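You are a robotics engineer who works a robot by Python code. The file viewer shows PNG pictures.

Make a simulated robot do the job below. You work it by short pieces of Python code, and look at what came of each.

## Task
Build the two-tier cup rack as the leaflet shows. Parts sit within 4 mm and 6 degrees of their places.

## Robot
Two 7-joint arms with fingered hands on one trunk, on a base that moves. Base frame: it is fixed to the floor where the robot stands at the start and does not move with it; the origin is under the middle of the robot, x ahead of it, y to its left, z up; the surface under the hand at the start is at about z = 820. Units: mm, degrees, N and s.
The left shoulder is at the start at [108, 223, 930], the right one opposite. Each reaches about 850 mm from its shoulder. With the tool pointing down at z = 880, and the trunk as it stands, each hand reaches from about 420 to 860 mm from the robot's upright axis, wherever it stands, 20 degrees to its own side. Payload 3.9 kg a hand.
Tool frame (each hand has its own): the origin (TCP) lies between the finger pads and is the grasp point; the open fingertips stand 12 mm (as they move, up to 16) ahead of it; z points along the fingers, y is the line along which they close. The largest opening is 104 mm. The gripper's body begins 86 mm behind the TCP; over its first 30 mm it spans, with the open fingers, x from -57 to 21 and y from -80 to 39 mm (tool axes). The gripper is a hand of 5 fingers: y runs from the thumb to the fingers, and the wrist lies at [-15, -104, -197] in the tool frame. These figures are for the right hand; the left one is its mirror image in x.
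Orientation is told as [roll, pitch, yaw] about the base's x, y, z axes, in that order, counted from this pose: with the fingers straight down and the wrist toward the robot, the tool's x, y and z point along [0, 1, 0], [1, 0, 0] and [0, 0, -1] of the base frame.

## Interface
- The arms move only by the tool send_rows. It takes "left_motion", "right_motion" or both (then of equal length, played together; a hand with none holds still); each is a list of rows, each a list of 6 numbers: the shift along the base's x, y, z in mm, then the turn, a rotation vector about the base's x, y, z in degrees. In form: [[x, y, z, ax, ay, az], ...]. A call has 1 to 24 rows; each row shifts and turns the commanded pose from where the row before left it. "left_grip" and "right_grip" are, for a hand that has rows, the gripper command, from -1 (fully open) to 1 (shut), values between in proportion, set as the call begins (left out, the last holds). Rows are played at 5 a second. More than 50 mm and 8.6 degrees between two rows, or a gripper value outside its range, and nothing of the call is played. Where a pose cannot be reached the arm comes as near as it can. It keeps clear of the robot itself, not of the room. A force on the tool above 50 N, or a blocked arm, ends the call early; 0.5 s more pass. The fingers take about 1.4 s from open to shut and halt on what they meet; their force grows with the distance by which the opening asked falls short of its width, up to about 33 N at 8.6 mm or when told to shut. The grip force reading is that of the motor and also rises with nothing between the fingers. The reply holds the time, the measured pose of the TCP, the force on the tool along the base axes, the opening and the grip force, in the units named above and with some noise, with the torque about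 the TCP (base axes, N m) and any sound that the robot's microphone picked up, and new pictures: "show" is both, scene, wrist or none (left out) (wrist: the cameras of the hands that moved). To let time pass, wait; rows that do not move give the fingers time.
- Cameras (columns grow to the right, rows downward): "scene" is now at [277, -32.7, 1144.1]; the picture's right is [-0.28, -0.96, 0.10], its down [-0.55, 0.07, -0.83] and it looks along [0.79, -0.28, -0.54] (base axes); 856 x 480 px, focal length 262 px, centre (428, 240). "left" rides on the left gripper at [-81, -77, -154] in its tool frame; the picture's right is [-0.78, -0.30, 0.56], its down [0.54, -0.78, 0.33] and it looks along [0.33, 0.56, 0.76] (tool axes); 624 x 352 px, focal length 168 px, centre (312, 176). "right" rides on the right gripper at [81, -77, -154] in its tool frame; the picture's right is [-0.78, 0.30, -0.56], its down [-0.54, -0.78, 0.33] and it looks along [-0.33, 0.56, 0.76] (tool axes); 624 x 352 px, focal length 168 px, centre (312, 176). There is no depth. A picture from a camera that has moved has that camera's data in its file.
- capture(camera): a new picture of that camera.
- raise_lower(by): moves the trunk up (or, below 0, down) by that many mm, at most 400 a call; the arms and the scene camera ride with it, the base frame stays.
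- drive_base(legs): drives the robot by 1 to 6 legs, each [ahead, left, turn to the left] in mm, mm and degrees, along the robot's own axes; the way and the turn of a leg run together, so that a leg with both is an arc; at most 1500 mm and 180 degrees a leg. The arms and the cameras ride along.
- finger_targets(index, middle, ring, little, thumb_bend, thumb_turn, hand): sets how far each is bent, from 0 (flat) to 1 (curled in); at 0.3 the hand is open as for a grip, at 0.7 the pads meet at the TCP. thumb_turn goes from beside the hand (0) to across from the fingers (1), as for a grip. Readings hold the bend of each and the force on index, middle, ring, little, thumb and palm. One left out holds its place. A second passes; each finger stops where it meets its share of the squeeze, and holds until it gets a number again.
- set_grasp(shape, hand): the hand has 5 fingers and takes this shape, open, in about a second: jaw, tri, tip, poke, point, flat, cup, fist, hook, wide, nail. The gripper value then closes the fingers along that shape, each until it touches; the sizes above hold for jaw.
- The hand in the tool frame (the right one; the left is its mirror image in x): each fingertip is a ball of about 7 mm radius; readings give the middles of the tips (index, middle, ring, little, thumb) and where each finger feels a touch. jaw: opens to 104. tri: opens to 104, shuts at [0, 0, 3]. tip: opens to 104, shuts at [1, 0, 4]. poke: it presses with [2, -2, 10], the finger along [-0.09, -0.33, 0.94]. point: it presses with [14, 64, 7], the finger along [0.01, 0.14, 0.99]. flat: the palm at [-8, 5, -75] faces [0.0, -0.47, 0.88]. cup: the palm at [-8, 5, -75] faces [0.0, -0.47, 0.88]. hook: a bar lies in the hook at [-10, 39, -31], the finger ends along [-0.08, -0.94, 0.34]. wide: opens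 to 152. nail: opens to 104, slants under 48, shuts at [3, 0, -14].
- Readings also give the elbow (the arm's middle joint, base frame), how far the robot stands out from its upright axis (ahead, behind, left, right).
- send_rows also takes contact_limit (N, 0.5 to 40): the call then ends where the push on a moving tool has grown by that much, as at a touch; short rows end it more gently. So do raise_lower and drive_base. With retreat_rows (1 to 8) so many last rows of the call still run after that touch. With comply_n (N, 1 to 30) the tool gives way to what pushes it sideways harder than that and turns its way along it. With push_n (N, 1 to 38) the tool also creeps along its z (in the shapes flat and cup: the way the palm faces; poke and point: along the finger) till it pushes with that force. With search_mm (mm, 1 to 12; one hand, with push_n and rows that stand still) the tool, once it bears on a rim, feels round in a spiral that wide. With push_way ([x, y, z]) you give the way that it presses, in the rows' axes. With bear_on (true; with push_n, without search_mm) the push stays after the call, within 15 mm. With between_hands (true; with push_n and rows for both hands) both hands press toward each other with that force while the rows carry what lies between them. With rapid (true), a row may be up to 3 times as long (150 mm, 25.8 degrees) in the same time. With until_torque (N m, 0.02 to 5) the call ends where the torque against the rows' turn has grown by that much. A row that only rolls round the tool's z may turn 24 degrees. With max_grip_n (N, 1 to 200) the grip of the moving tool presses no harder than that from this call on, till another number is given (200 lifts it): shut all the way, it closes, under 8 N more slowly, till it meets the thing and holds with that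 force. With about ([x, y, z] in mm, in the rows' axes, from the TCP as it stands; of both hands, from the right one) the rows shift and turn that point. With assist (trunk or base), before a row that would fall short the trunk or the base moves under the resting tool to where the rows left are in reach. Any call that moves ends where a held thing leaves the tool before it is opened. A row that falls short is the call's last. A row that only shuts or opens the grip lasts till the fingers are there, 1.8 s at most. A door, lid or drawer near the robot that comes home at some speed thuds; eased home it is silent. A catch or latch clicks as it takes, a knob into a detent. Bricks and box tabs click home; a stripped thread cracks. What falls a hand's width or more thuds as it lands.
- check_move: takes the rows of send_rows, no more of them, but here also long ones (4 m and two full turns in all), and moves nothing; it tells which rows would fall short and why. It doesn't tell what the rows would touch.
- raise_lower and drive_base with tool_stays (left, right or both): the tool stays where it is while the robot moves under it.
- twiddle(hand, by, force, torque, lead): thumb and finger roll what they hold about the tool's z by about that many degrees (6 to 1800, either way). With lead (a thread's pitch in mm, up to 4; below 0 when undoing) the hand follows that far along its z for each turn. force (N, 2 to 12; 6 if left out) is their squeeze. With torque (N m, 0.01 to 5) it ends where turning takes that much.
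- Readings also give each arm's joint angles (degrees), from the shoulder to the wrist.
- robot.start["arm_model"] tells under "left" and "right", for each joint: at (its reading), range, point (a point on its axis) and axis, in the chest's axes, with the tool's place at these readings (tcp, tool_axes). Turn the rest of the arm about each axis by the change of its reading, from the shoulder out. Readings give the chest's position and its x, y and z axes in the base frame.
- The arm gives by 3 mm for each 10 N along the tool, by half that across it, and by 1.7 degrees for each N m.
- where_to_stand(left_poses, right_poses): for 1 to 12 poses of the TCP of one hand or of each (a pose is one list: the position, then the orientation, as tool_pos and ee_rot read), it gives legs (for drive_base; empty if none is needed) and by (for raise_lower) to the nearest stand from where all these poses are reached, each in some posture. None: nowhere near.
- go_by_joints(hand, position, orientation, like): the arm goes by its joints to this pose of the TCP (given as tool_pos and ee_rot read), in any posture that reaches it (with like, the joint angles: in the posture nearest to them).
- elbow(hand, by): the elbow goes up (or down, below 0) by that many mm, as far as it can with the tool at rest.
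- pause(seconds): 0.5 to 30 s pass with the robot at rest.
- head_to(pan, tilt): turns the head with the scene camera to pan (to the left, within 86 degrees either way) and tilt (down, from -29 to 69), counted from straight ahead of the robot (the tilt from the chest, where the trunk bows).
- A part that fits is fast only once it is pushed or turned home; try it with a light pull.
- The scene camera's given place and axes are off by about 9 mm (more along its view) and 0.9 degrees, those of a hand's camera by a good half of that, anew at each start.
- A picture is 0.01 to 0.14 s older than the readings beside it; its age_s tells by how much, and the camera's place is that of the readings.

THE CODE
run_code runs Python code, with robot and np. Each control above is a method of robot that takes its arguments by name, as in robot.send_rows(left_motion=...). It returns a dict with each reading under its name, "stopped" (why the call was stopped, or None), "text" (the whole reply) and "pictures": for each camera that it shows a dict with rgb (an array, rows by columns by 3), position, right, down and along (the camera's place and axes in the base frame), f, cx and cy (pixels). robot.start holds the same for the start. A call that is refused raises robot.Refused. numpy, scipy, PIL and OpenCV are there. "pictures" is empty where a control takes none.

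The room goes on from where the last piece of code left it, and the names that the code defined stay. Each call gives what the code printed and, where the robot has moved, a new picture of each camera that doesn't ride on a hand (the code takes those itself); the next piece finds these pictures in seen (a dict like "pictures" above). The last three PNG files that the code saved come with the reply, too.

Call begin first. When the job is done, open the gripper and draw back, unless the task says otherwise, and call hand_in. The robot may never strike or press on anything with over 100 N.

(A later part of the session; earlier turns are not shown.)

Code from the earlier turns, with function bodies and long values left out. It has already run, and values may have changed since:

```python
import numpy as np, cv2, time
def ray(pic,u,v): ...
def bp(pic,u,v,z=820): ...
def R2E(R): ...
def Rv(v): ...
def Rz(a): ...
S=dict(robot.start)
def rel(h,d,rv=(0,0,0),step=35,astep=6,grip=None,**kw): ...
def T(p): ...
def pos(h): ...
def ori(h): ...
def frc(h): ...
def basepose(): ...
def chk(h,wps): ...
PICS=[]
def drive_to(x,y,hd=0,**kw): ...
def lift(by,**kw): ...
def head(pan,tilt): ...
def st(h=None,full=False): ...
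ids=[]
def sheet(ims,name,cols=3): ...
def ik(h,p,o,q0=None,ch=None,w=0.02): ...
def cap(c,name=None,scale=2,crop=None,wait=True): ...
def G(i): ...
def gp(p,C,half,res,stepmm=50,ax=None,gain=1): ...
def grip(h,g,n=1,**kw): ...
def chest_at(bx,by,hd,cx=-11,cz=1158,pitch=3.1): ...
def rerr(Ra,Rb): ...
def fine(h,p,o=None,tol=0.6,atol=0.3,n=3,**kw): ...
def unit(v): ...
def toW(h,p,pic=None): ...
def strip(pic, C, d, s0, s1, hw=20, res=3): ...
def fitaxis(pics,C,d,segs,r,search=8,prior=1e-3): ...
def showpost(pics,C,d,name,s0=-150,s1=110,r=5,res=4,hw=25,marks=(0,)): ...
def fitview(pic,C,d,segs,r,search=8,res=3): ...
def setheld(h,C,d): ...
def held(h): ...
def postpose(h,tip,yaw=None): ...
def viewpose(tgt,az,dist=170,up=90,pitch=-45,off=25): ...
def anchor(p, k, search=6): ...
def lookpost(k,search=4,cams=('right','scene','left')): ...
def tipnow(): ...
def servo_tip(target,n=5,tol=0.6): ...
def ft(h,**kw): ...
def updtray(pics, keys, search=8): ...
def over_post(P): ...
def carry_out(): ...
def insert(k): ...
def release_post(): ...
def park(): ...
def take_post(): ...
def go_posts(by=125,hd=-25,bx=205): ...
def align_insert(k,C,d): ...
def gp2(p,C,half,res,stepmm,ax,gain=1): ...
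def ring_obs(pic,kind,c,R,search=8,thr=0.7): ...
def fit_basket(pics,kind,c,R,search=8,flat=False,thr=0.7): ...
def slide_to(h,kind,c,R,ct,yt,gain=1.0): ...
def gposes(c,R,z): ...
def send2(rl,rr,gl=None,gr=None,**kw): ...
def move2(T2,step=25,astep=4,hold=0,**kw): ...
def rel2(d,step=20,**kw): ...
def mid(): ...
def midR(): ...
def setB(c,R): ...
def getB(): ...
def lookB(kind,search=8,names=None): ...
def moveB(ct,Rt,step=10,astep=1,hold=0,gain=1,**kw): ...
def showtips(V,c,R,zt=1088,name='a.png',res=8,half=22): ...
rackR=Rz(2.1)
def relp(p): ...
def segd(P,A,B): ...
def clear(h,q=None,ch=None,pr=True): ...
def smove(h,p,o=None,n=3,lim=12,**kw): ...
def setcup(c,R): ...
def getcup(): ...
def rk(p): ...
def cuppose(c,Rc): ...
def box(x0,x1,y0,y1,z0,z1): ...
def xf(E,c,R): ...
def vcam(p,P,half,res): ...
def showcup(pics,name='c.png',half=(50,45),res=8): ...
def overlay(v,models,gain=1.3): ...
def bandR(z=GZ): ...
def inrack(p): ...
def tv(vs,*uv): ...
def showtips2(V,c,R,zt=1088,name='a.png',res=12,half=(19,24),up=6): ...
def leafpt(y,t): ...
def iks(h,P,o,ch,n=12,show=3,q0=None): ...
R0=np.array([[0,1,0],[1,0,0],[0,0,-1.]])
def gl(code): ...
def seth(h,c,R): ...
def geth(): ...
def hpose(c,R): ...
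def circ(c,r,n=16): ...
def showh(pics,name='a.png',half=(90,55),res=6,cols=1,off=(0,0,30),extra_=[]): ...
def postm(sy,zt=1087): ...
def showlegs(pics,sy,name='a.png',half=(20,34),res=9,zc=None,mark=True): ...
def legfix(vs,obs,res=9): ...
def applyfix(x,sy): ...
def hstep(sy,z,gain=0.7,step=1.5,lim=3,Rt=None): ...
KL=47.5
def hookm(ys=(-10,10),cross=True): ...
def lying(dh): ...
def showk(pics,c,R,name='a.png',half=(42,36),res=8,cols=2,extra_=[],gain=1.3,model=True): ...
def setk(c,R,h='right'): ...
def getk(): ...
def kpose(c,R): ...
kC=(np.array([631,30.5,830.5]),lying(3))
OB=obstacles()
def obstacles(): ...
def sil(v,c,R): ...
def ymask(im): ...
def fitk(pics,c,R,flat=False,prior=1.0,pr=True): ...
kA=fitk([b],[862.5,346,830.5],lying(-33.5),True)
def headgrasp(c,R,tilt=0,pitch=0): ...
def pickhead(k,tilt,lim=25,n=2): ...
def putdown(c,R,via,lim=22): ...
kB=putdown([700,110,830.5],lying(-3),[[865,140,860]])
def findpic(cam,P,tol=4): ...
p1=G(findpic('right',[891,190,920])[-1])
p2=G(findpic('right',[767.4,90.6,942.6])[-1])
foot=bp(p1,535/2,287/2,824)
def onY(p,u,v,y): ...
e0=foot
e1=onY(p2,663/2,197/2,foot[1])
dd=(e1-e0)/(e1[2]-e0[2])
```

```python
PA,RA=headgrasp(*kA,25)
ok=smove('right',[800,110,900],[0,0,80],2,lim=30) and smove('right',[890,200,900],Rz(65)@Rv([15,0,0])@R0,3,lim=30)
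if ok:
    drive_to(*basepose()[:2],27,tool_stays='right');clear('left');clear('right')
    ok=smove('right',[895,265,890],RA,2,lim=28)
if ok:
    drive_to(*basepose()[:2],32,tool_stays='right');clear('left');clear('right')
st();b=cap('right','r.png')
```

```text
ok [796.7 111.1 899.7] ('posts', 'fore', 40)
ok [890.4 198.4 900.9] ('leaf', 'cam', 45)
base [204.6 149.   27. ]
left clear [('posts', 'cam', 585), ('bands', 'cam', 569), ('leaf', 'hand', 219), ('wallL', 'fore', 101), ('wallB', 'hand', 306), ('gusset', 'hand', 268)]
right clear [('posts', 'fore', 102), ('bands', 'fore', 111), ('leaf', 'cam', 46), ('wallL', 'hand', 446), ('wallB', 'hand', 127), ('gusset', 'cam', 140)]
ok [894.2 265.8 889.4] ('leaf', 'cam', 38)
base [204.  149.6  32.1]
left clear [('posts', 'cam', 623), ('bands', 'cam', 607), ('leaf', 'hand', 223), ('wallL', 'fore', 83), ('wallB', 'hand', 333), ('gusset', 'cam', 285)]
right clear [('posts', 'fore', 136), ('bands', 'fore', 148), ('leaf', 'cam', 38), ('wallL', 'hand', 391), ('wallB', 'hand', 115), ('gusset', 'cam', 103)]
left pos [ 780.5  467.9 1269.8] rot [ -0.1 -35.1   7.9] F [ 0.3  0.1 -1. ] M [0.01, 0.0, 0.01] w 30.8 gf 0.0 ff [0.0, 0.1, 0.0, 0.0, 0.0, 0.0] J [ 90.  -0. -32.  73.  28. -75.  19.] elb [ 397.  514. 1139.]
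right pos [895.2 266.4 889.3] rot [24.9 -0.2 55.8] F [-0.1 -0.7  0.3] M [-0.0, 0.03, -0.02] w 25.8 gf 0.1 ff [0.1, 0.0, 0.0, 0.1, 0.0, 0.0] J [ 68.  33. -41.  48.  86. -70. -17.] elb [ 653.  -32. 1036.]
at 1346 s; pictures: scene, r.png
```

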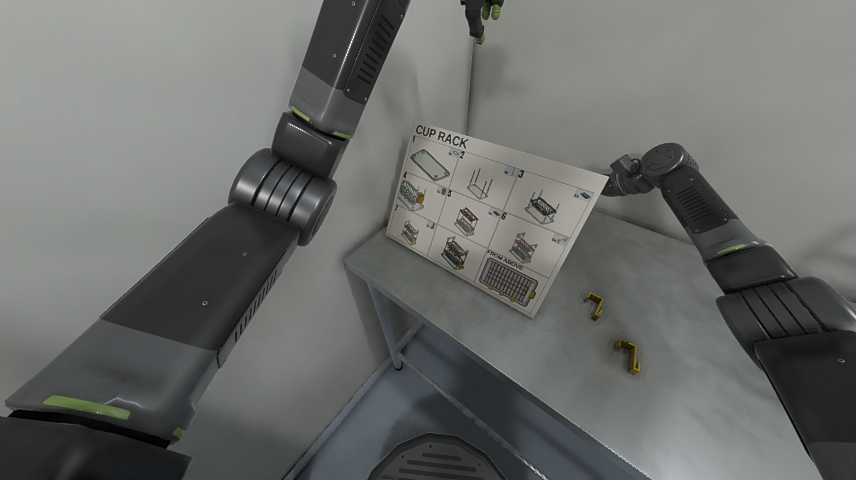

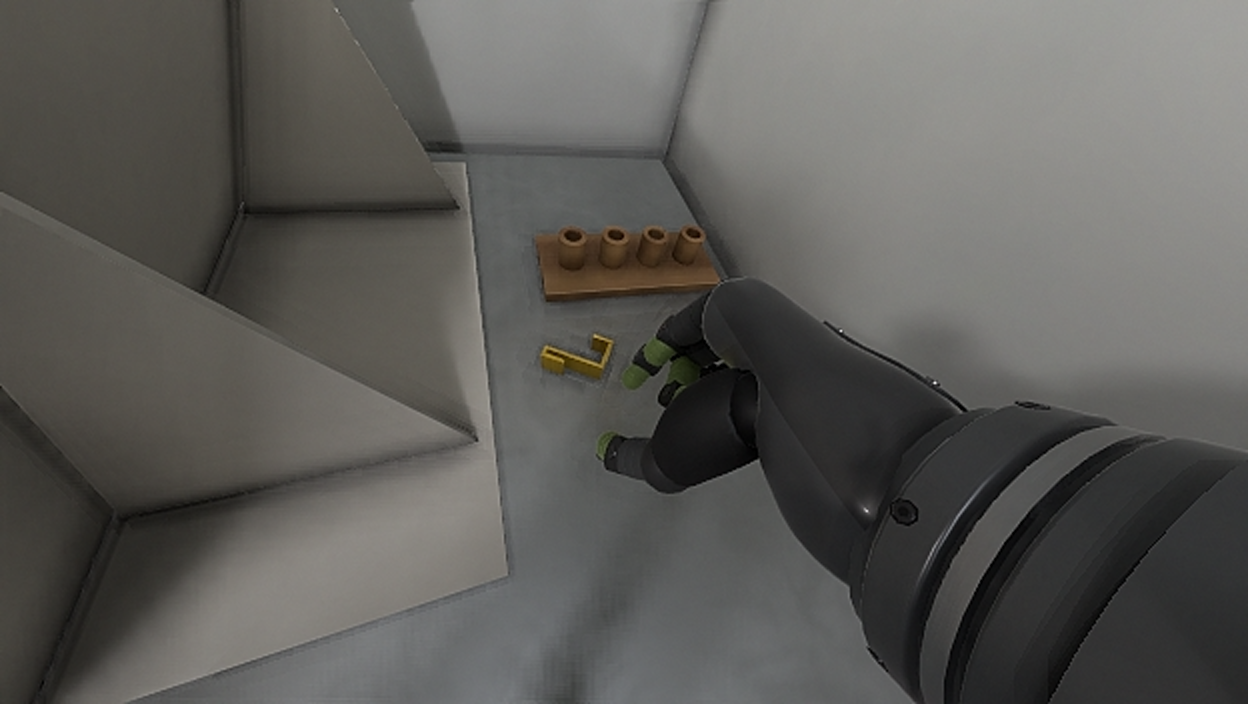

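```python
kA=fitk([b],*kA,True)
smove('right',[893,290,872],RA,1,lim=25)
kk=pickhead(kA,25,lim=22)
```

```text
hook [864.  346.3 830.5] dh -33.5 cost 24.9
ok [893.  290.2 871.7] ('leaf', 'cam', 43)
ok [876.1 336.4 875.1] ('leaf', 'cam', 28)
hook [863.5 345.  830.5] dh -34.0 cost 11.6
  >> stopped in row 8 (right hand): the force on the tool changed by as much as was asked; the commanded pose now lies on the row's line, as far along as the tool got
STOP stopped in row 8 (right hand): the force on the tool changed by as much as was asked; the commanded pose now lies on the row's line, as far along as the tool got
right pos [874.7 337.8 832.7] rot [24.8  0.  56.1] F [-0.4 -0.4  0.8] M [0.01, 0.03, 0.01] w 28.8 gf 0.1 ff [0.0, 0.0, 0.0, 0.0, 0.0, 0.0] J [ 66.  23. -42.  40.  82. -63. -19.] elb [ 643.   24. 1018.]
   tips [[-0.1, 21.8, 5.3], [-8.5, -4.0, -47.5], [-25.1, -6.9, -55.1], [-36.3, -7.8, -61.6], [-0.5, -22.1, 2.3]] bend [0.58, 0.93, 0.95, 0.96, 0.57, 1.0] []
right clear [('posts', 'fore', 195), ('bands', 'upper', 209), ('leaf', 'cam', 48), ('wallL', 'hand', 319), ('wallB', 'hand', 135), ('gusset', 'cam', 39)]
[ 0.7 -0.3 -0. ]
right pos [876.2 336.9 833. ] rot [25.  -0.1 56.2] F [ 0.9 -0.   0.5] M [0.0, 0.0, 0.02] w 4.6 gf 11.6 ff [11.9, 0.0, 0.1, 0.0, 12.0, 0.0] J [ 66.  23. -42.  40.  82. -63. -18.] elb [ 648.   23. 1015.]
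   tips [[1.2, 7.8, 4.2], [-8.2, -2.6, -59.0], [-24.6, -4.5, -64.8], [-36.6, -5.6, -71.1], [0.7, -11.4, 2.3]] bend [0.68, 1.0, 1.0, 1.0, 0.67, 1.0] [('right_touch', [[0.9, 3.1, 3.7], None, None, None, [0.7, -6.4, 3.6]])]
right pos [875.1 337.  856.9] rot [25.  -0.1 56.2] F [-0.3 -0.6 -0.6] M [0.01, -0.02, 0.01] w 4.5 gf 12.0 ff [11.9, 0.1, 0.0, 0.1, 11.8, 0.0] J [ 67.  24. -42.  43.  81. -65. -15.] elb [ 647.   17. 1023.]
   tips [[1.2, 7.8, 4.2], [-8.2, -2.6, -59.0], [-25.2, -3.7, -66.0], [-36.6, -5.6, -71.1], [0.1, -10.3, 2.8]] bend [0.68, 1.0, 1.0, 1.0, 0.67, 1.0] [('right_touch', [[0.9, 3.9, 3.7], None, None, None, [-0.3, -5.8, 2.5]])]
at 1358 s; pictures: scene, b.png, a.png
```

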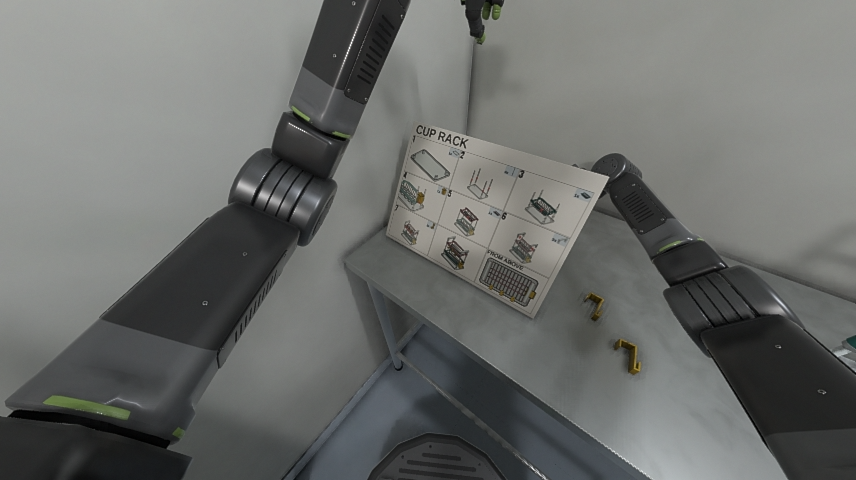

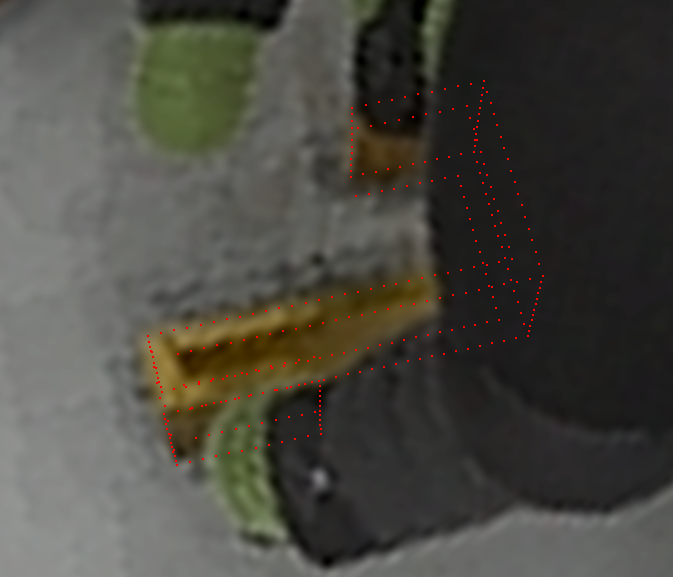

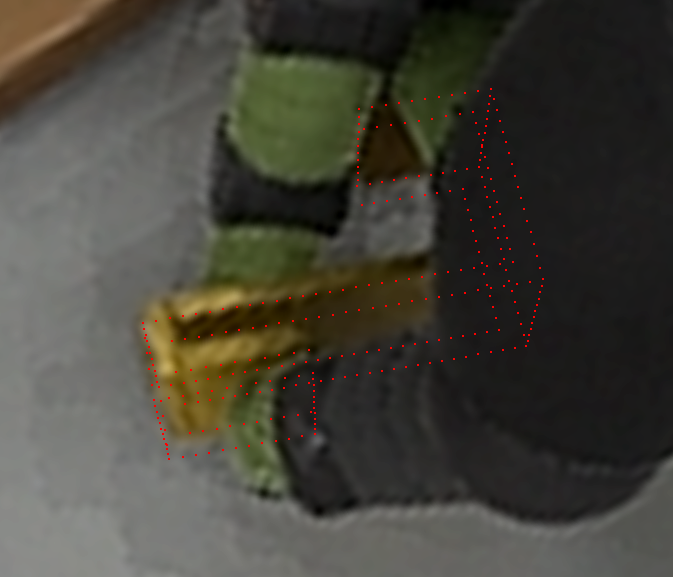

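```python
ok=smove('right',[893,280,858],None,2,lim=25,step=20) and smove('right',[895,215,858],None,2,lim=25,step=20)
if ok:
    drive_to(*basepose()[:2],22,tool_stays='right');clear('left');clear('right')
    ok=smove('right',[875,140,858],None,2,lim=25,step=20)
if ok:
    drive_to(*basepose()[:2],12,tool_stays='right');clear('left');clear('right')
    kA=putdown([790,100,830.5],lying(-25),[])
st();clear('right')
```

```text
ok [893.8 280.3 858. ] ('leaf', 'cam', 52)
ok [895.6 215.8 856.7] ('leaf', 'cam', 67)
base [204.6 149.3  21.8]
left clear [('posts', 'cam', 547), ('bands', 'cam', 530), ('leaf', 'hand', 216), ('wallL', 'fore', 122), ('wallB', 'hand', 284), ('gusset', 'fore', 243)]
right clear [('posts', 'fore', 159), ('bands', 'fore', 170), ('leaf', 'cam', 69), ('wallL', 'hand', 440), ('wallB', 'hand', 112), ('gusset', 'cam', 136)]
ok [876.7 139.6 858. ] ('posts', 'fore', 81)
base [203.2 149.2  12.5]
left clear [('posts', 'cam', 478), ('bands', 'cam', 459), ('leaf', 'fore', 181), ('wallL', 'fore', 168), ('wallB', 'hand', 253), ('gusset', 'fore', 182)]
right clear [('posts', 'fore', 131), ('bands', 'fore', 143), ('leaf', 'cam', 111), ('wallL', 'hand', 513), ('wallB', 'hand', 132), ('gusset', 'hand', 188)]
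ok [804.2  92.1 853.2] ('posts', 'fore', 59)
  >> stopped in row 12 (right hand): the force on the tool changed by as much as was asked; the commanded pose now lies on the row's line, as far along as the tool got
STOP stopped in row 12 (right hand): the force on the tool changed by as much as was asked; the commanded pose now lies on the row's line, as far along as the tool got
right pos [804.4  92.8 833.1] rot [25.  -0.2 65.3] F [ 0.7 -0.2  0.6] M [-0.03, -0.0, -0.02] w 2.9 gf 11.9 ff [11.6, 0.1, 0.0, 0.0, 11.5, 0.0] J [ 59.  25. -35.  52.  84. -84. -36.] elb [ 559. -137.  987.]
hook [791.5  99.4 830.5] dh -22.8 cost 20.6
left pos [ 854.3  254.2 1269.7] rot [  0.  -35.2 -11.7] F [-0.2  0.8 -0.5] M [0.01, 0.01, 0.0] w 30.8 gf 0.0 ff [0.0, 0.0, 0.2, 0.0, 0.1, 0.0] J [ 90.  -0. -32.  73.  28. -75.  19.] elb [ 508.  431. 1137.]
right pos [803.6  93.3 876.2] rot [25.  -0.1 65.3] F [-0.1 -0.3  0.3] M [-0.01, -0.03, -0.01] w 27.2 gf 0.1 ff [0.0, 0.0, 0.0, 0.0, 0.0, 0.1] J [ 62.  26. -34.  56.  84. -87. -31.] elb [ 564. -144. 1001.]
right clear [('posts', 'fore', 57), ('bands', 'fore', 75), ('leaf', 'hand', 145), ('wallL', 'hand', 554), ('wallB', 'fore2', 193), ('gusset', 'hand', 197)]
at 1378 s; pictures: scene, a.png
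```

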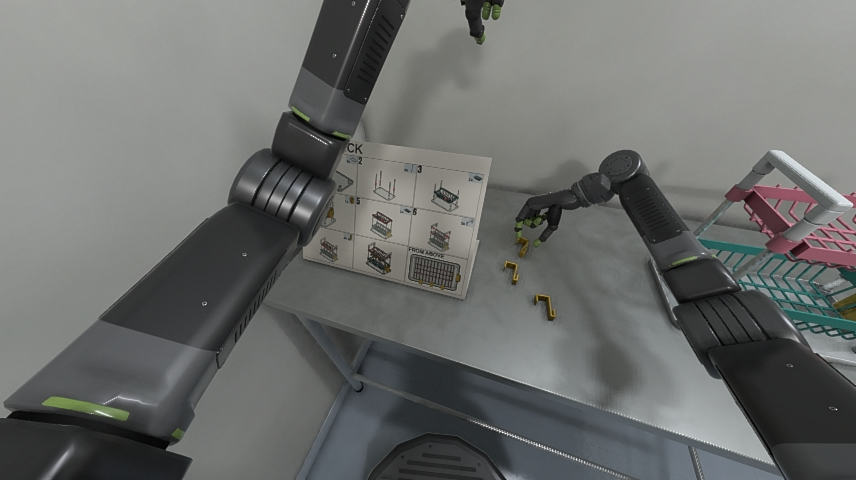

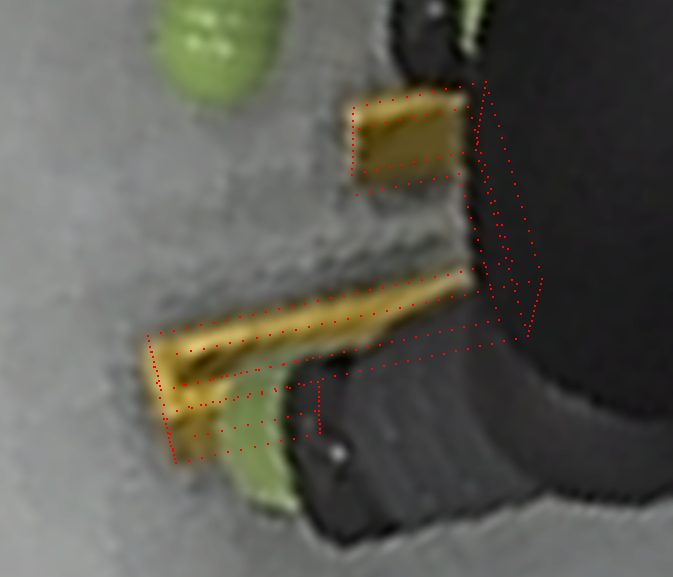

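```python
ok=smove('right',[700,90,960],[0,0,60],3,lim=30)
lift(100);smove('right',[640,100,1020],[0,0,30],2,lim=30)
OB.pop('gusset',None)
def lengrasp(c,R,tau=90,xb=8,rev=False,zoff=0):
    # pinch along the hook's length; fingers on the head (thumb on the head if rev); tau = tool's dip below the table plane
    A_=np.array([-2,-zoff,0.]);B_=np.array([xb,-zoff,-KL]);ty=unit(A_-B_)*(-1 if rev else 1)
    n_=unit(np.cross(unit(A_-B_),[0,1.,0]));n_=n_*(-1 if n_[0]>0 else 1)
    tz=n_*np.cos(np.radians(tau))+np.array([0,1.,0])*np.sin(np.radians(tau))
    Rt=R@np.c_[np.cross(ty,tz),ty,tz];return c+R@((A_+B_)/2)-Rt@[0.7,-1,3.5],Rt
PE,RE=lengrasp(np.array([512,-60,830.5]),lying(90),38);print(PE,RE.round(2))
Rk=rackR@Rz(180)
def hookgoal(y,z=1060): return rk([-78.4,y,z])
PF,RF=lengrasp(hookgoal(0),Rk,38);print(PF,RF.round(2),R2E(RF))
for bs in [(60,60,0),(0,60,0),(-60,60,0),(0,160,0),(0,160,-20)]:
    ch=chest_at(*bs,cx=-25,cz=1250,pitch=0);print('edge',bs,iks('right',PE,RE,ch,8,2))
for bs in [(100,-200,0),(60,-100,0),(100,0,0),(100,0,-20),(0,0,0)]:
    ch=chest_at(*bs,cx=-25,cz=1250,pitch=0);print('rack',bs,iks('right',PF,RF,ch,8,2))
```

```text
ok [698.9  87.7 957.9] ('bands', 'fore', 79)
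chest [ 178.6  140.4 1248. ] [-361.0, 31.0] None
ok [ 640.8   99.8 1019.9] ('bands', 'fore', 135)
[506.1 -37.9 832.1] [[ 0.6  0.2  0.8]
 [ 0.1 -1.   0.2]
 [ 0.8  0.  -0.6]]
[ 694.9 -365.1 1037.9] [[ 0.6  0.2  0.8]
 [ 0.8  0.  -0.6]
 [-0.1  1.  -0.2]] [-38.  -78.1   2.1]
edge (60, 60, 0) [(0.0, -24, [10, 11, -53, 99, -45, -89, 148]), (0.0, -23, [-1, 0, -37, 99, -57, -76, 138])]
edge (0, 60, 0) [(0.0, -28, [14, 5, -45, 89, -46, -81, 144]), (0.0, -23, [9, 0, -36, 89, 128, 75, -42])]
edge (-60, 60, 0) [(0.0, -22, [25, 5, -48, 77, 142, 78, -32]), (0.0, -18, [28, 7, -53, 77, 146, 81, -29])]
edge (0, 160, 0) [(0.0, -34, [5, 11, -29, 97, -43, -69, 134]), (0.0, -14, [-2, -9, -8, 97, -53, -52, 117])]
edge (0, 160, -20) [(0.0, -30, [24, 7, -55, 82, -34, -68, 140]), (0.0, -28, [22, 5, -51, 82, -36, -66, 138])]
rack (100, -200, 0) [(0.0, -32, [35, 14, -58, 79, -81, -83, 87]), (0.0, -29, [25, 6, -40, 79, 83, 69, -93])]
rack (60, -100, 0) [(0.0, -40, [30, 17, -39, 76, 91, 65, -85]), (0.0, -40, [37, 24, -54, 76, -78, -75, 96])]
rack (100, 0, 0) [(0.0, -53, [21, 31, -33, 86, 95, 62, -81]), (0.0, -52, [20, 29, -30, 86, -87, -59, 99])]
rack (100, 0, -20) [(0.0, -39, [57, 19, -88, 65, -62, -76, 113]), (0.0, -36, [40, 13, -53, 65, -89, -57, 108])]
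rack (0, 0, 0) [(0.0, -49, [46, 28, -57, 58, -75, -66, 112]), (0.0, -47, [41, 24, -44, 58, 95, 60, -69])]
at 1385 s; pictures: scene
```

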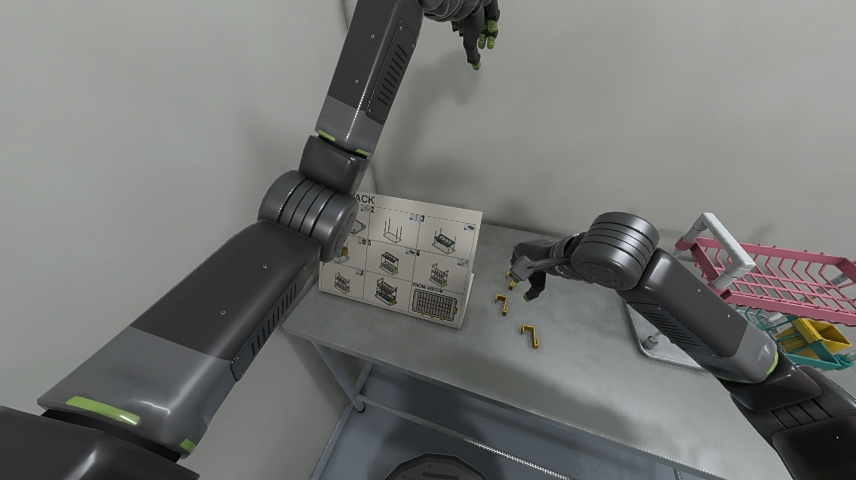

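```python
drive_to(150,120,0,tool_stays='right');clear('left');clear('right');head(-5,50)
smove('left',[700,330,1300],[0,-25,-15],2,lim=30)
grip('right',-0.35)
P_,R_=lengrasp(*kC,90,xb=5,rev=True);print(P_,R2E(R_))
smove('right',P_+[0,0,50],R_,3,lim=30)
b=cap('right','r.png');s=cap('scene',wait=False)
kC=fitk([b],*kC,True);showk([b,s],*kC,name='b.png')
sheet([gp(p,np.array([520,-40,821.]),(200,60),3,20,gain=1.2) for p in (b,s)],'a.png',1);st('right',True)
```

```text
base [148.2 115.8  -0.4]
left clear [('posts', 'cam', 450), ('bands', 'cam', 421), ('leaf', 'fore', 257), ('wallL', 'upper', 254), ('wallB', 'hand', 290)]
right clear [('posts', 'fore', 192), ('bands', 'fore', 182), ('leaf', 'hand', 140), ('wallL', 'cam', 497), ('wallB', 'hand', 408)]
ok [ 696.7  329.7 1299.3] ('wallL', 'fore', 78)
[655.8  32.8 834. ] [-0.   0.  11.4]
ok [654.9  32.5 885.3] ('leaf', 'hand', 157)
hook [630.8  28.7 830.5] dh 4.9 cost 32.2
right pos [654.6  32.7 885.4] rot [ 0.1 -0.6 11.8] F [ 0.2  0.3 -0.2] M [0.02, 0.01, 0.01] w 73.6 gf 0.0 ff [0.1, 0.0, 0.0, 0.0, 0.0, 0.0] J [ 39.  26. -52. 100.  22. -76.  41.] elb [ 364. -234. 1019.]
   tips [[0.0, 42.4, 3.9], [-9.4, -4.1, -46.9], [-25.2, -6.8, -55.1], [-36.8, -8.0, -62.1], [-0.4, -42.9, 3.4]] bend [0.43, 0.93, 0.95, 0.96, 0.42, 1.0] []
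at 1398 s; pictures: scene, r.png, b.png, a.png
```

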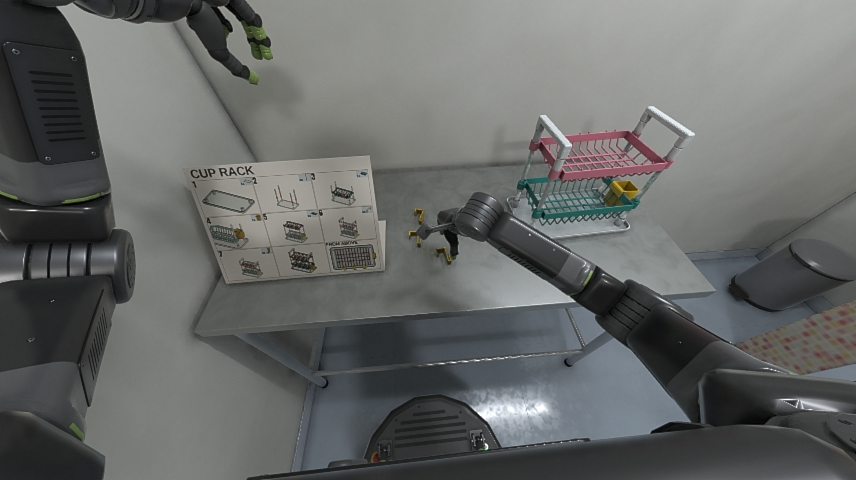

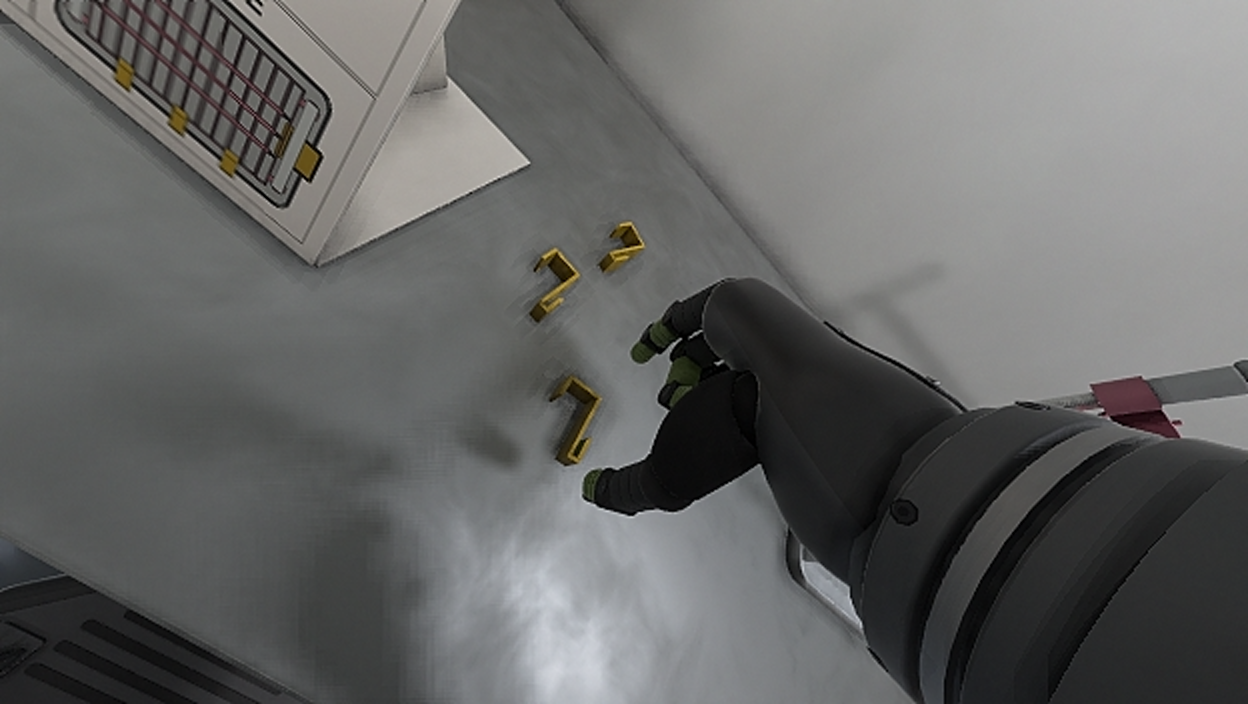

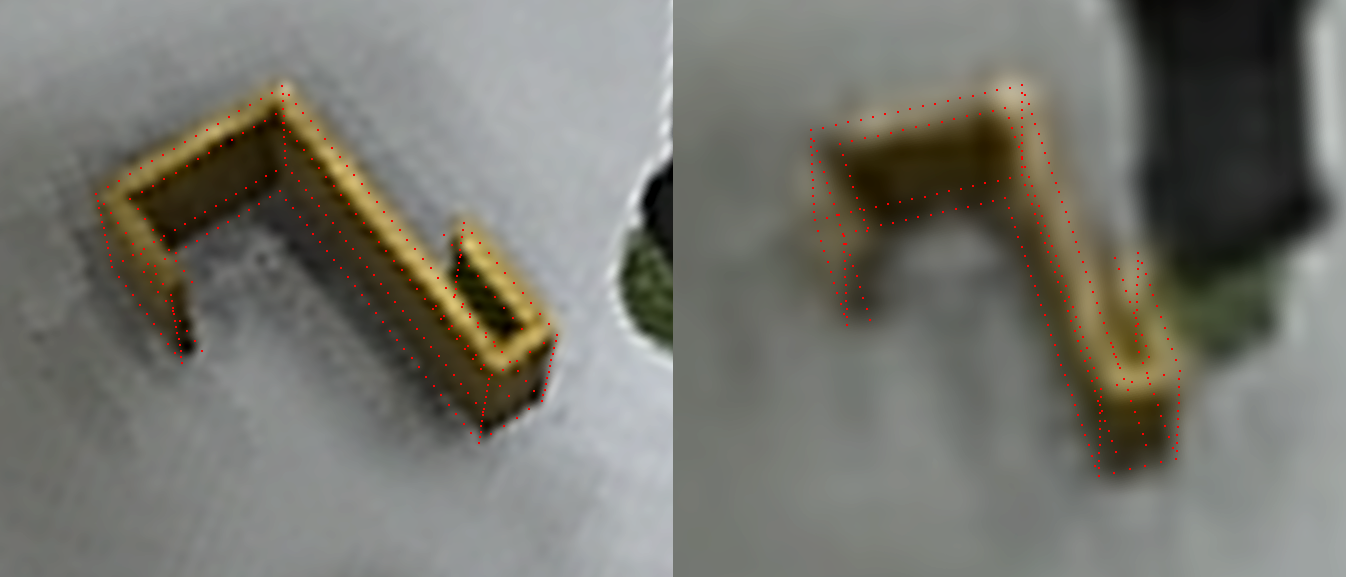

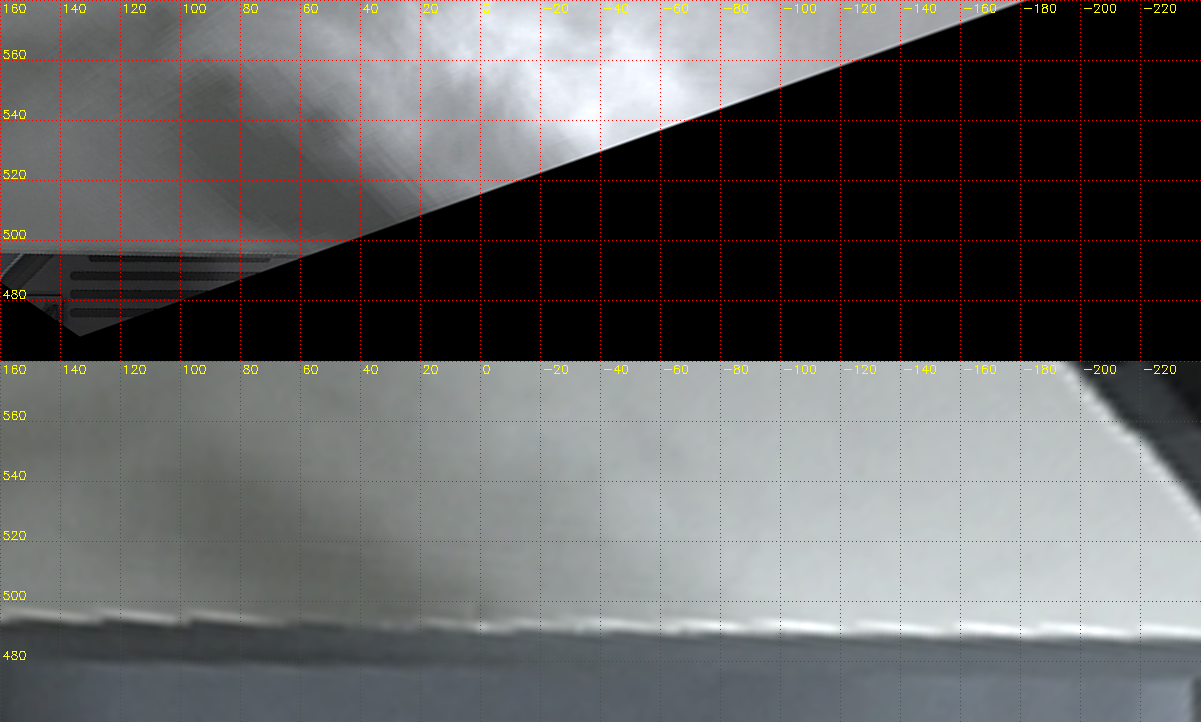

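```python
def picklen(k,tau=90,rev=True,xb=5,force=12,zoff=0):
    P_,R_=lengrasp(*k,tau,xb=xb,rev=rev,zoff=zoff)
    d_=P_+[0,0,28]-pos('right');rel('right',d_*[.9,.9,1],rerr(ori('right'),R_),step=10)
    d_=P_-pos('right');r=rel('right',[d_[0]*.7,d_[1]*.7,d_[2]+8],rerr(ori('right'),R_)*.7,step=4,contact_limit=2)
    if r['stopped']: st('right',True);return None
    d_=P_-pos('right');r=rel('right',[d_[0]*.6,d_[1]*.6,d_[2]-4],step=2,contact_limit=2);print(pos('right')-P_,frc('right'))
    rel('right',[(P_[0]-pos('right')[0])*.5,(P_[1]-pos('right')[1])*.5,1.5]);print(pos('right')-P_)
    grip('right',1,7,max_grip_n=force);st('right',True)
    setk(*k);rel('right',[0,0,20],step=6)
    b=cap('right');k2=fitk([b],*getk(),prior=3);print('change',k2[0]-getk()[0],rerr(getk()[1],k2[1]));showk([b],*k2,cols=1);st('right',True);return k2
k2=picklen(kC)
```

```text
>> stopped in row 7 (right hand): the force on the tool changed by as much as was asked; the commanded pose now lies on the row's line, as far along as the tool got
STOP stopped in row 7 (right hand): the force on the tool changed by as much as was asked; the commanded pose now lies on the row's line, as far along as the tool got
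[ 0.6 -1.  -2.9] [-0.3 -0.7 -0.2]
[-1.3 -0.7 -0.2]
right pos [654.1  31.2 833.7] rot [ 0.2  0.2 13.3] F [ 0.6  0.8 -0.5] M [-0.03, -0.03, 0.01] w 41.9 gf 12.6 ff [11.7, 0.1, 0.1, 0.1, 11.6, 0.0] J [ 36.  25. -53.  94.  20. -68.  39.] elb [ 348. -227. 1007.]
   tips [[-0.1, 25.6, 4.7], [-9.3, -3.1, -58.4], [-25.4, -5.0, -65.5], [-36.6, -6.6, -70.5], [0.4, -31.1, 3.1]] bend [0.55, 1.0, 1.0, 1.0, 0.53, 1.0] [('right_touch', [[0.2, 22.0, 3.6], None, None, None, [-1.6, -26.4, 2.9]])]
hook [629.6  27.2 850.9] R [[-0.13, 0.09, -0.99], [0.99, -0.09, -0.14], [-0.1, -0.99, -0.07]] cost 18.6
change [-2.1 -2.3  2.2] [-5.3 -4.9  3. ]
right pos [654.9  32.  851.9] rot [ 0.2  0.2 13.3] F [ 0.8 -0.7  0.2] M [-0.01, 0.01, -0.01] w 41.9 gf 12.3 ff [11.5, 0.1, 0.0, 0.1, 11.6, 0.0] J [ 37.  25. -52.  96.  22. -70.  39.] elb [ 353. -231. 1011.]
   tips [[-0.1, 25.6, 4.7], [-9.3, -3.1, -58.4], [-25.0, -3.7, -65.6], [-36.6, -6.6, -70.5], [0.4, -31.1, 3.1]] bend [0.55, 1.0, 1.0, 1.0, 0.53, 1.0] [('right_touch', [[-0.2, 22.1, 4.2], None, None, None, [-1.1, -26.2, 2.6]])]
at 1409 s; pictures: scene, a.png
```

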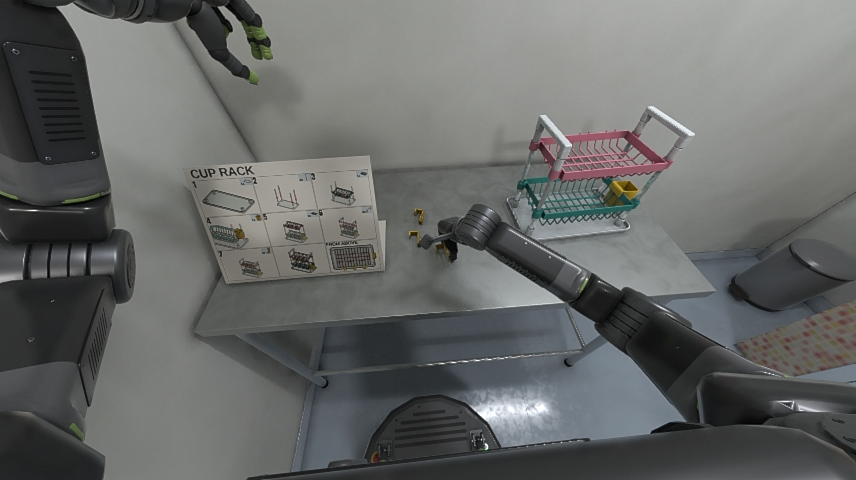

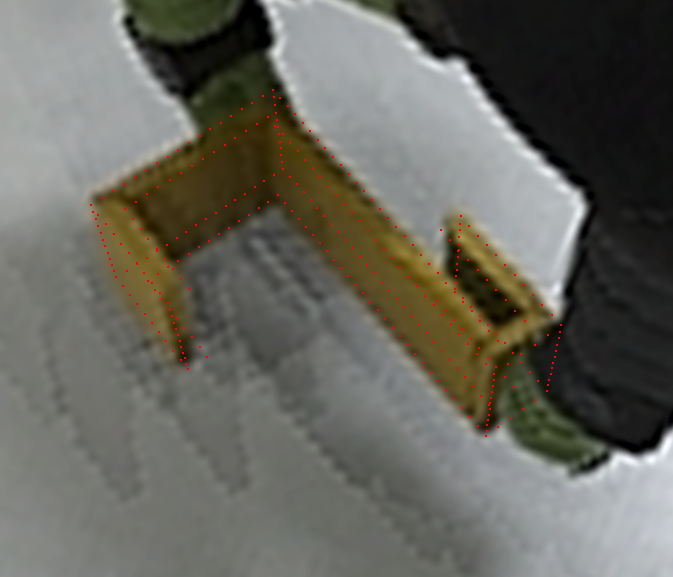

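```python
def dhof(R): return np.degrees(np.arctan2(-R[1,2],-R[0,2]))
def toedge(k2,y):
    c0_,R0_=getk();setk(np.r_[(k2[0][:2]+c0_[:2])/2,c0_[2]],lying(dhof(k2[1])))
    P_,R_=kpose([528,y,830.5],lying(88))
    Rm=Rv(rerr(ori('right'),R_)*.5)@ori('right');Pm=(pos('right')+P_)/2;Pm[2]=875
    r=chk('right',[(Pm,Rm),(P_+[0,0,20],R_),(P_,R_)])
    if 'every row is in reach' not in r['text']: return None
    if not(smove('right',Pm,Rm,2,lim=25,step=20,astep=4) and smove('right',P_+[0,0,20],R_,2,lim=25,step=20,astep=4)): return None
    r=rel('right',[0,0,-24],step=2,contact_limit=1.5);st('right');k=getk();k[0][2]=830.5
    grip('right',-0.3,4);rel('right',[0,0,42],step=8,contact_limit=2.5)
    b=cap('right');k=fitk([b],k[0],lying(dhof(k[1])),True);showk([b],*k,cols=1);return k
eC=toedge(k2,-170)
```

```text
every row is in reach
ok [593.2 -57.  875.5] ('bands', 'fore2', 130)
ok [ 528.1 -145.2  854.1] ('bands', 'fore2', 101)
  >> stopped in row 12 (right hand): the force on the tool changed by as much as was asked; the commanded pose now lies on the row's line, as far along as the tool got
STOP stopped in row 12 (right hand): the force on the tool changed by as much as was asked; the commanded pose now lies on the row's line, as far along as the tool got
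right pos [ 527.1 -145.1  833.8] rot [ 0.3  0.  92.8] F [0.4 0.8 0.6] M [0.01, 0.01, 0.01] w 40.9 gf 12.3 ff [11.9, 0.0, 0.0, 0.1, 11.8, 0.0] J [ 34.  57. -52.  92.  99. -66. -76.] elb [ 280. -372. 1095.]
hook [ 525.9 -166.8  830.5] dh 86.9 cost 25.3
at 1423 s; pictures: scene, a.png
```

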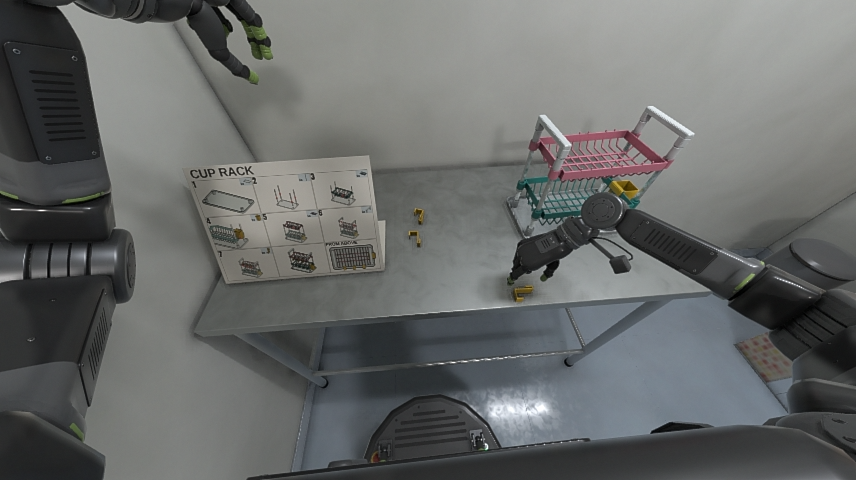

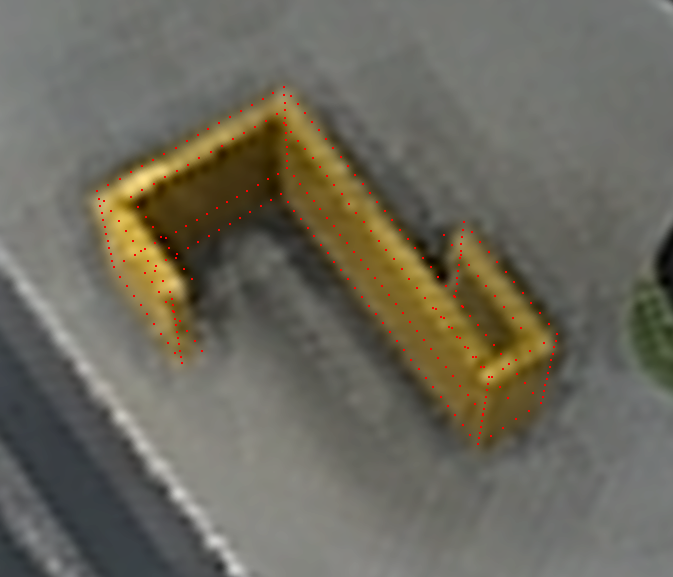

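```python
def stage(k,y,via):
    P_,R_=lengrasp(*k,90,xb=5,rev=True)
    Rm=Rv(rerr(ori('right'),R_)*.7)@ori('right')
    r=chk('right',[(via,Rm),(P_+[0,0,45],R_),(P_,R_)])
    if 'every row is in reach' not in r['text']: return None
    if not(smove('right',via,Rm,2,lim=25) and smove('right',P_+[0,0,45],R_,3,lim=20)): return None
    b=cap('right');k=fitk([b],*k,True);clear('right')
    k2=picklen(k)
    if k2 is None or S['right_grip_width']<35: return None
    return toedge(k2,y)
eB=stage(kB,-60,[640,20,900])
```

```text
every row is in reach
ok [641.7  22.2 902.7] ('leaf', 'hand', 173)
ok [728.2 107.9 878.2] ('leaf', 'cam', 65)
hook [699.4 108.2 830.5] dh -5.8 cost 32.4
right clear [('posts', 'fore', 206), ('bands', 'fore', 203), ('leaf', 'cam', 66), ('wallL', 'cam', 450), ('wallB', 'hand', 328)]
  >> stopped in row 7 (right hand): the force on the tool changed by as much as was asked; the commanded pose now lies on the row's line, as far along as the tool got
STOP stopped in row 7 (right hand): the force on the tool changed by as much as was asked; the commanded pose now lies on the row's line, as far along as the tool got
[-2.1 -0.7 -2.9] [ 0.1 -0.4  0.4]
[-0.4 -1.  -1.2]
right pos [723.8 105.5 832.9] rot [-0.1  0.1  2.6] F [-0.   0.3 -0.5] M [0.01, 0.01, 0.02] w 41.6 gf 11.1 ff [10.9, 0.0, 0.1, 0.1, 10.9, 0.0] J [ 46.   7. -57.  70.  13. -68.  50.] elb [ 406. -132. 1027.]
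   tips [[-0.7, 28.3, 3.5], [-9.4, -3.0, -59.8], [-25.8, -4.6, -64.6], [-37.1, -6.1, -69.9], [0.7, -30.0, 2.9]] bend [0.54, 1.0, 1.0, 1.0, 0.54, 1.0] [('right_touch', [[-1.1, 22.9, 4.6], None, None, None, [0.8, -24.5, 2.7]])]
hook [699.6 108.3 852.1] R [[0.05, 0.07, -1.0], [0.99, -0.1, 0.04], [-0.09, -0.99, -0.07]] cost 21.3
change [-0.3 -1.   0.4] [-5.6 -3.8  3.1]
right pos [724.3 106.6 854.1] rot [-0.1  0.1  2.6] F [ 1.3  1.  -0.4] M [-0.0, 0.01, 0.02] w 41.6 gf 11.8 ff [10.9, 0.1, 0.0, 0.1, 10.9, 0.0] J [ 47.   8. -56.  73.  14. -71.  49.] elb [ 410. -132. 1036.]
   tips [[-0.7, 28.3, 3.5], [-9.4, -3.0, -59.8], [-25.8, -4.6, -64.6], [-37.1, -6.1, -69.9], [0.7, -30.0, 2.9]] bend [0.54, 1.0, 1.0, 1.0, 0.54, 1.0] [('right_touch', [[0.1, 23.4, 3.9], None, None, None, [0.0, -24.9, 3.0]])]
every row is in reach
ok [627.4  37.2 874. ] ('leaf', 'hand', 157)
ok [530.1 -35.4 853.3] ('bands', 'fore2', 130)
  >> stopped in row 12 (right hand): the force on the tool changed by as much as was asked; the commanded pose now lies on the row's line, as far along as the tool got
STOP stopped in row 12 (right hand): the force on the tool changed by as much as was asked; the commanded pose now lies on the row's line, as far along as the tool got
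right pos [531.4 -35.1 832.3] rot [ 0.   0.  93.1] F [ 0.2 -0.   2.1] M [-0.05, -0.01, 0.01] w 41.4 gf 12.6 ff [11.2, 0.0, 0.0, 0.0, 11.3, 0.0] J [ 40.  47. -60.  98.  88. -62. -59.] elb [ 320. -333. 1073.]
hook [530.4 -57.6 830.5] dh 88.2 cost 30.0
at 1454 s; pictures: scene, a.png
```

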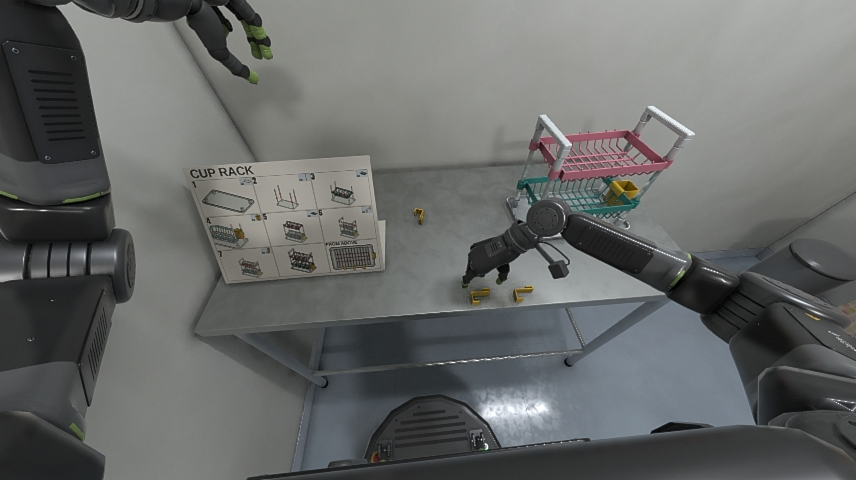

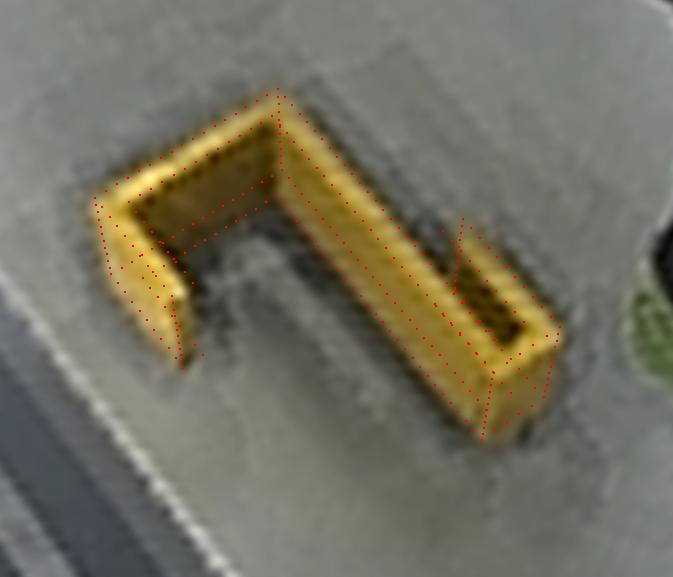

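```python
def stage(k,y,via,tau=90):
    P_,R_=lengrasp(*k,tau,xb=5,rev=True)
    Rm=Rv(rerr(ori('right'),R_)*.85)@ori('right')
    r=chk('right',[(via,Rm),(P_+[0,0,45],R_),(P_,R_)])
    if 'every row is in reach' not in r['text']: return None
    q,e=ik('right',P_+[0,0,45],R_,[50,5,-55,50,13,-60,60]);c_=clear('right',q)
    if min(x[2] for x in c_)<35: return None
    if not(smove('right',via,Rm,2,lim=25) and smove('right',P_+[0,0,45],R_,3,lim=30)): return None
    b=cap('right');k=fitk([b],*k,True);clear('right')
    k2=picklen(k,tau)
    if k2 is None or S['right_grip_width']<35: return None
    return k2
k2=stage(kA,50,[680,20,900],tau=112)
```

```text
every row is in reach
right clear [('posts', 'fore2', 175), ('bands', 'fore', 177), ('leaf', 'cam', 52), ('wallL', 'cam', 506), ('wallB', 'hand', 253)]
ok [679.8  17.7 899.6] ('posts', 'hand', 159)
ok [814.5  88.2 877.8] ('leaf', 'cam', 52)
hook [790.9  98.  830.5] dh -21.6 cost 34.2
right clear [('posts', 'fore2', 177), ('bands', 'fore', 178), ('leaf', 'cam', 52), ('wallL', 'cam', 505), ('wallB', 'hand', 256)]
  >> stopped in row 7 (right hand): the force on the tool changed by as much as was asked; the commanded pose now lies on the row's line, as far along as the tool got
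STOP stopped in row 7 (right hand): the force on the tool changed by as much as was asked; the commanded pose now lies on the row's line, as far along as the tool got
[-1.1  0.   0. ] [ 0.5 -0.5  1.6]
[ 0.3 -0.5  0.8]
right pos [814.4  88.  834.4] rot [ 22.3   0.3 -13.4] F [ 0.4 -0.1 -0.2] M [0.03, 0.02, -0.01] w 42.1 gf 11.7 ff [10.6, 0.0, 0.1, 0.0, 10.8, 0.1] J [ 50.   4. -47.  48.  21. -46.  57.] elb [ 422. -112. 1050.]
   tips [[0.1, 28.0, 4.0], [-8.3, -1.8, -58.8], [-24.6, -4.9, -65.3], [-36.7, -4.7, -70.8], [0.4, -30.0, 2.9]] bend [0.53, 1.0, 1.0, 1.0, 0.54, 1.0] [('right_touch', [[1.1, 23.6, 2.7], None, None, None, [-1.4, -24.2, 3.2]])]
hook [791.4  95.  851. ] R [[0.34, 0.04, -0.94], [0.94, -0.06, 0.33], [-0.05, -1.0, -0.06]] cost 35.9
change [ 1.9 -3.2  1.4] [-3.6 -2.2  1.9]
right pos [813.   88.2 853.5] rot [ 22.2   0.2 -13.3] F [ 0.2  0.6 -0.8] M [0.01, -0.01, -0.01] w 42.0 gf 12.0 ff [11.3, 0.1, 0.0, 0.0, 11.4, 0.0] J [ 51.   5. -46.  52.  21. -50.  57.] elb [ 424. -120. 1048.]
   tips [[0.1, 28.0, 4.0], [-8.3, -1.8, -58.8], [-24.6, -4.9, -65.3], [-36.7, -4.7, -70.8], [0.9, -28.3, 2.2]] bend [0.53, 1.0, 1.0, 1.0, 0.54, 1.0] [('right_touch', [[0.9, 24.4, 4.2], None, None, None, [0.9, -23.7, 3.1]])]
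at 1472 s; pictures: scene, a.png
```

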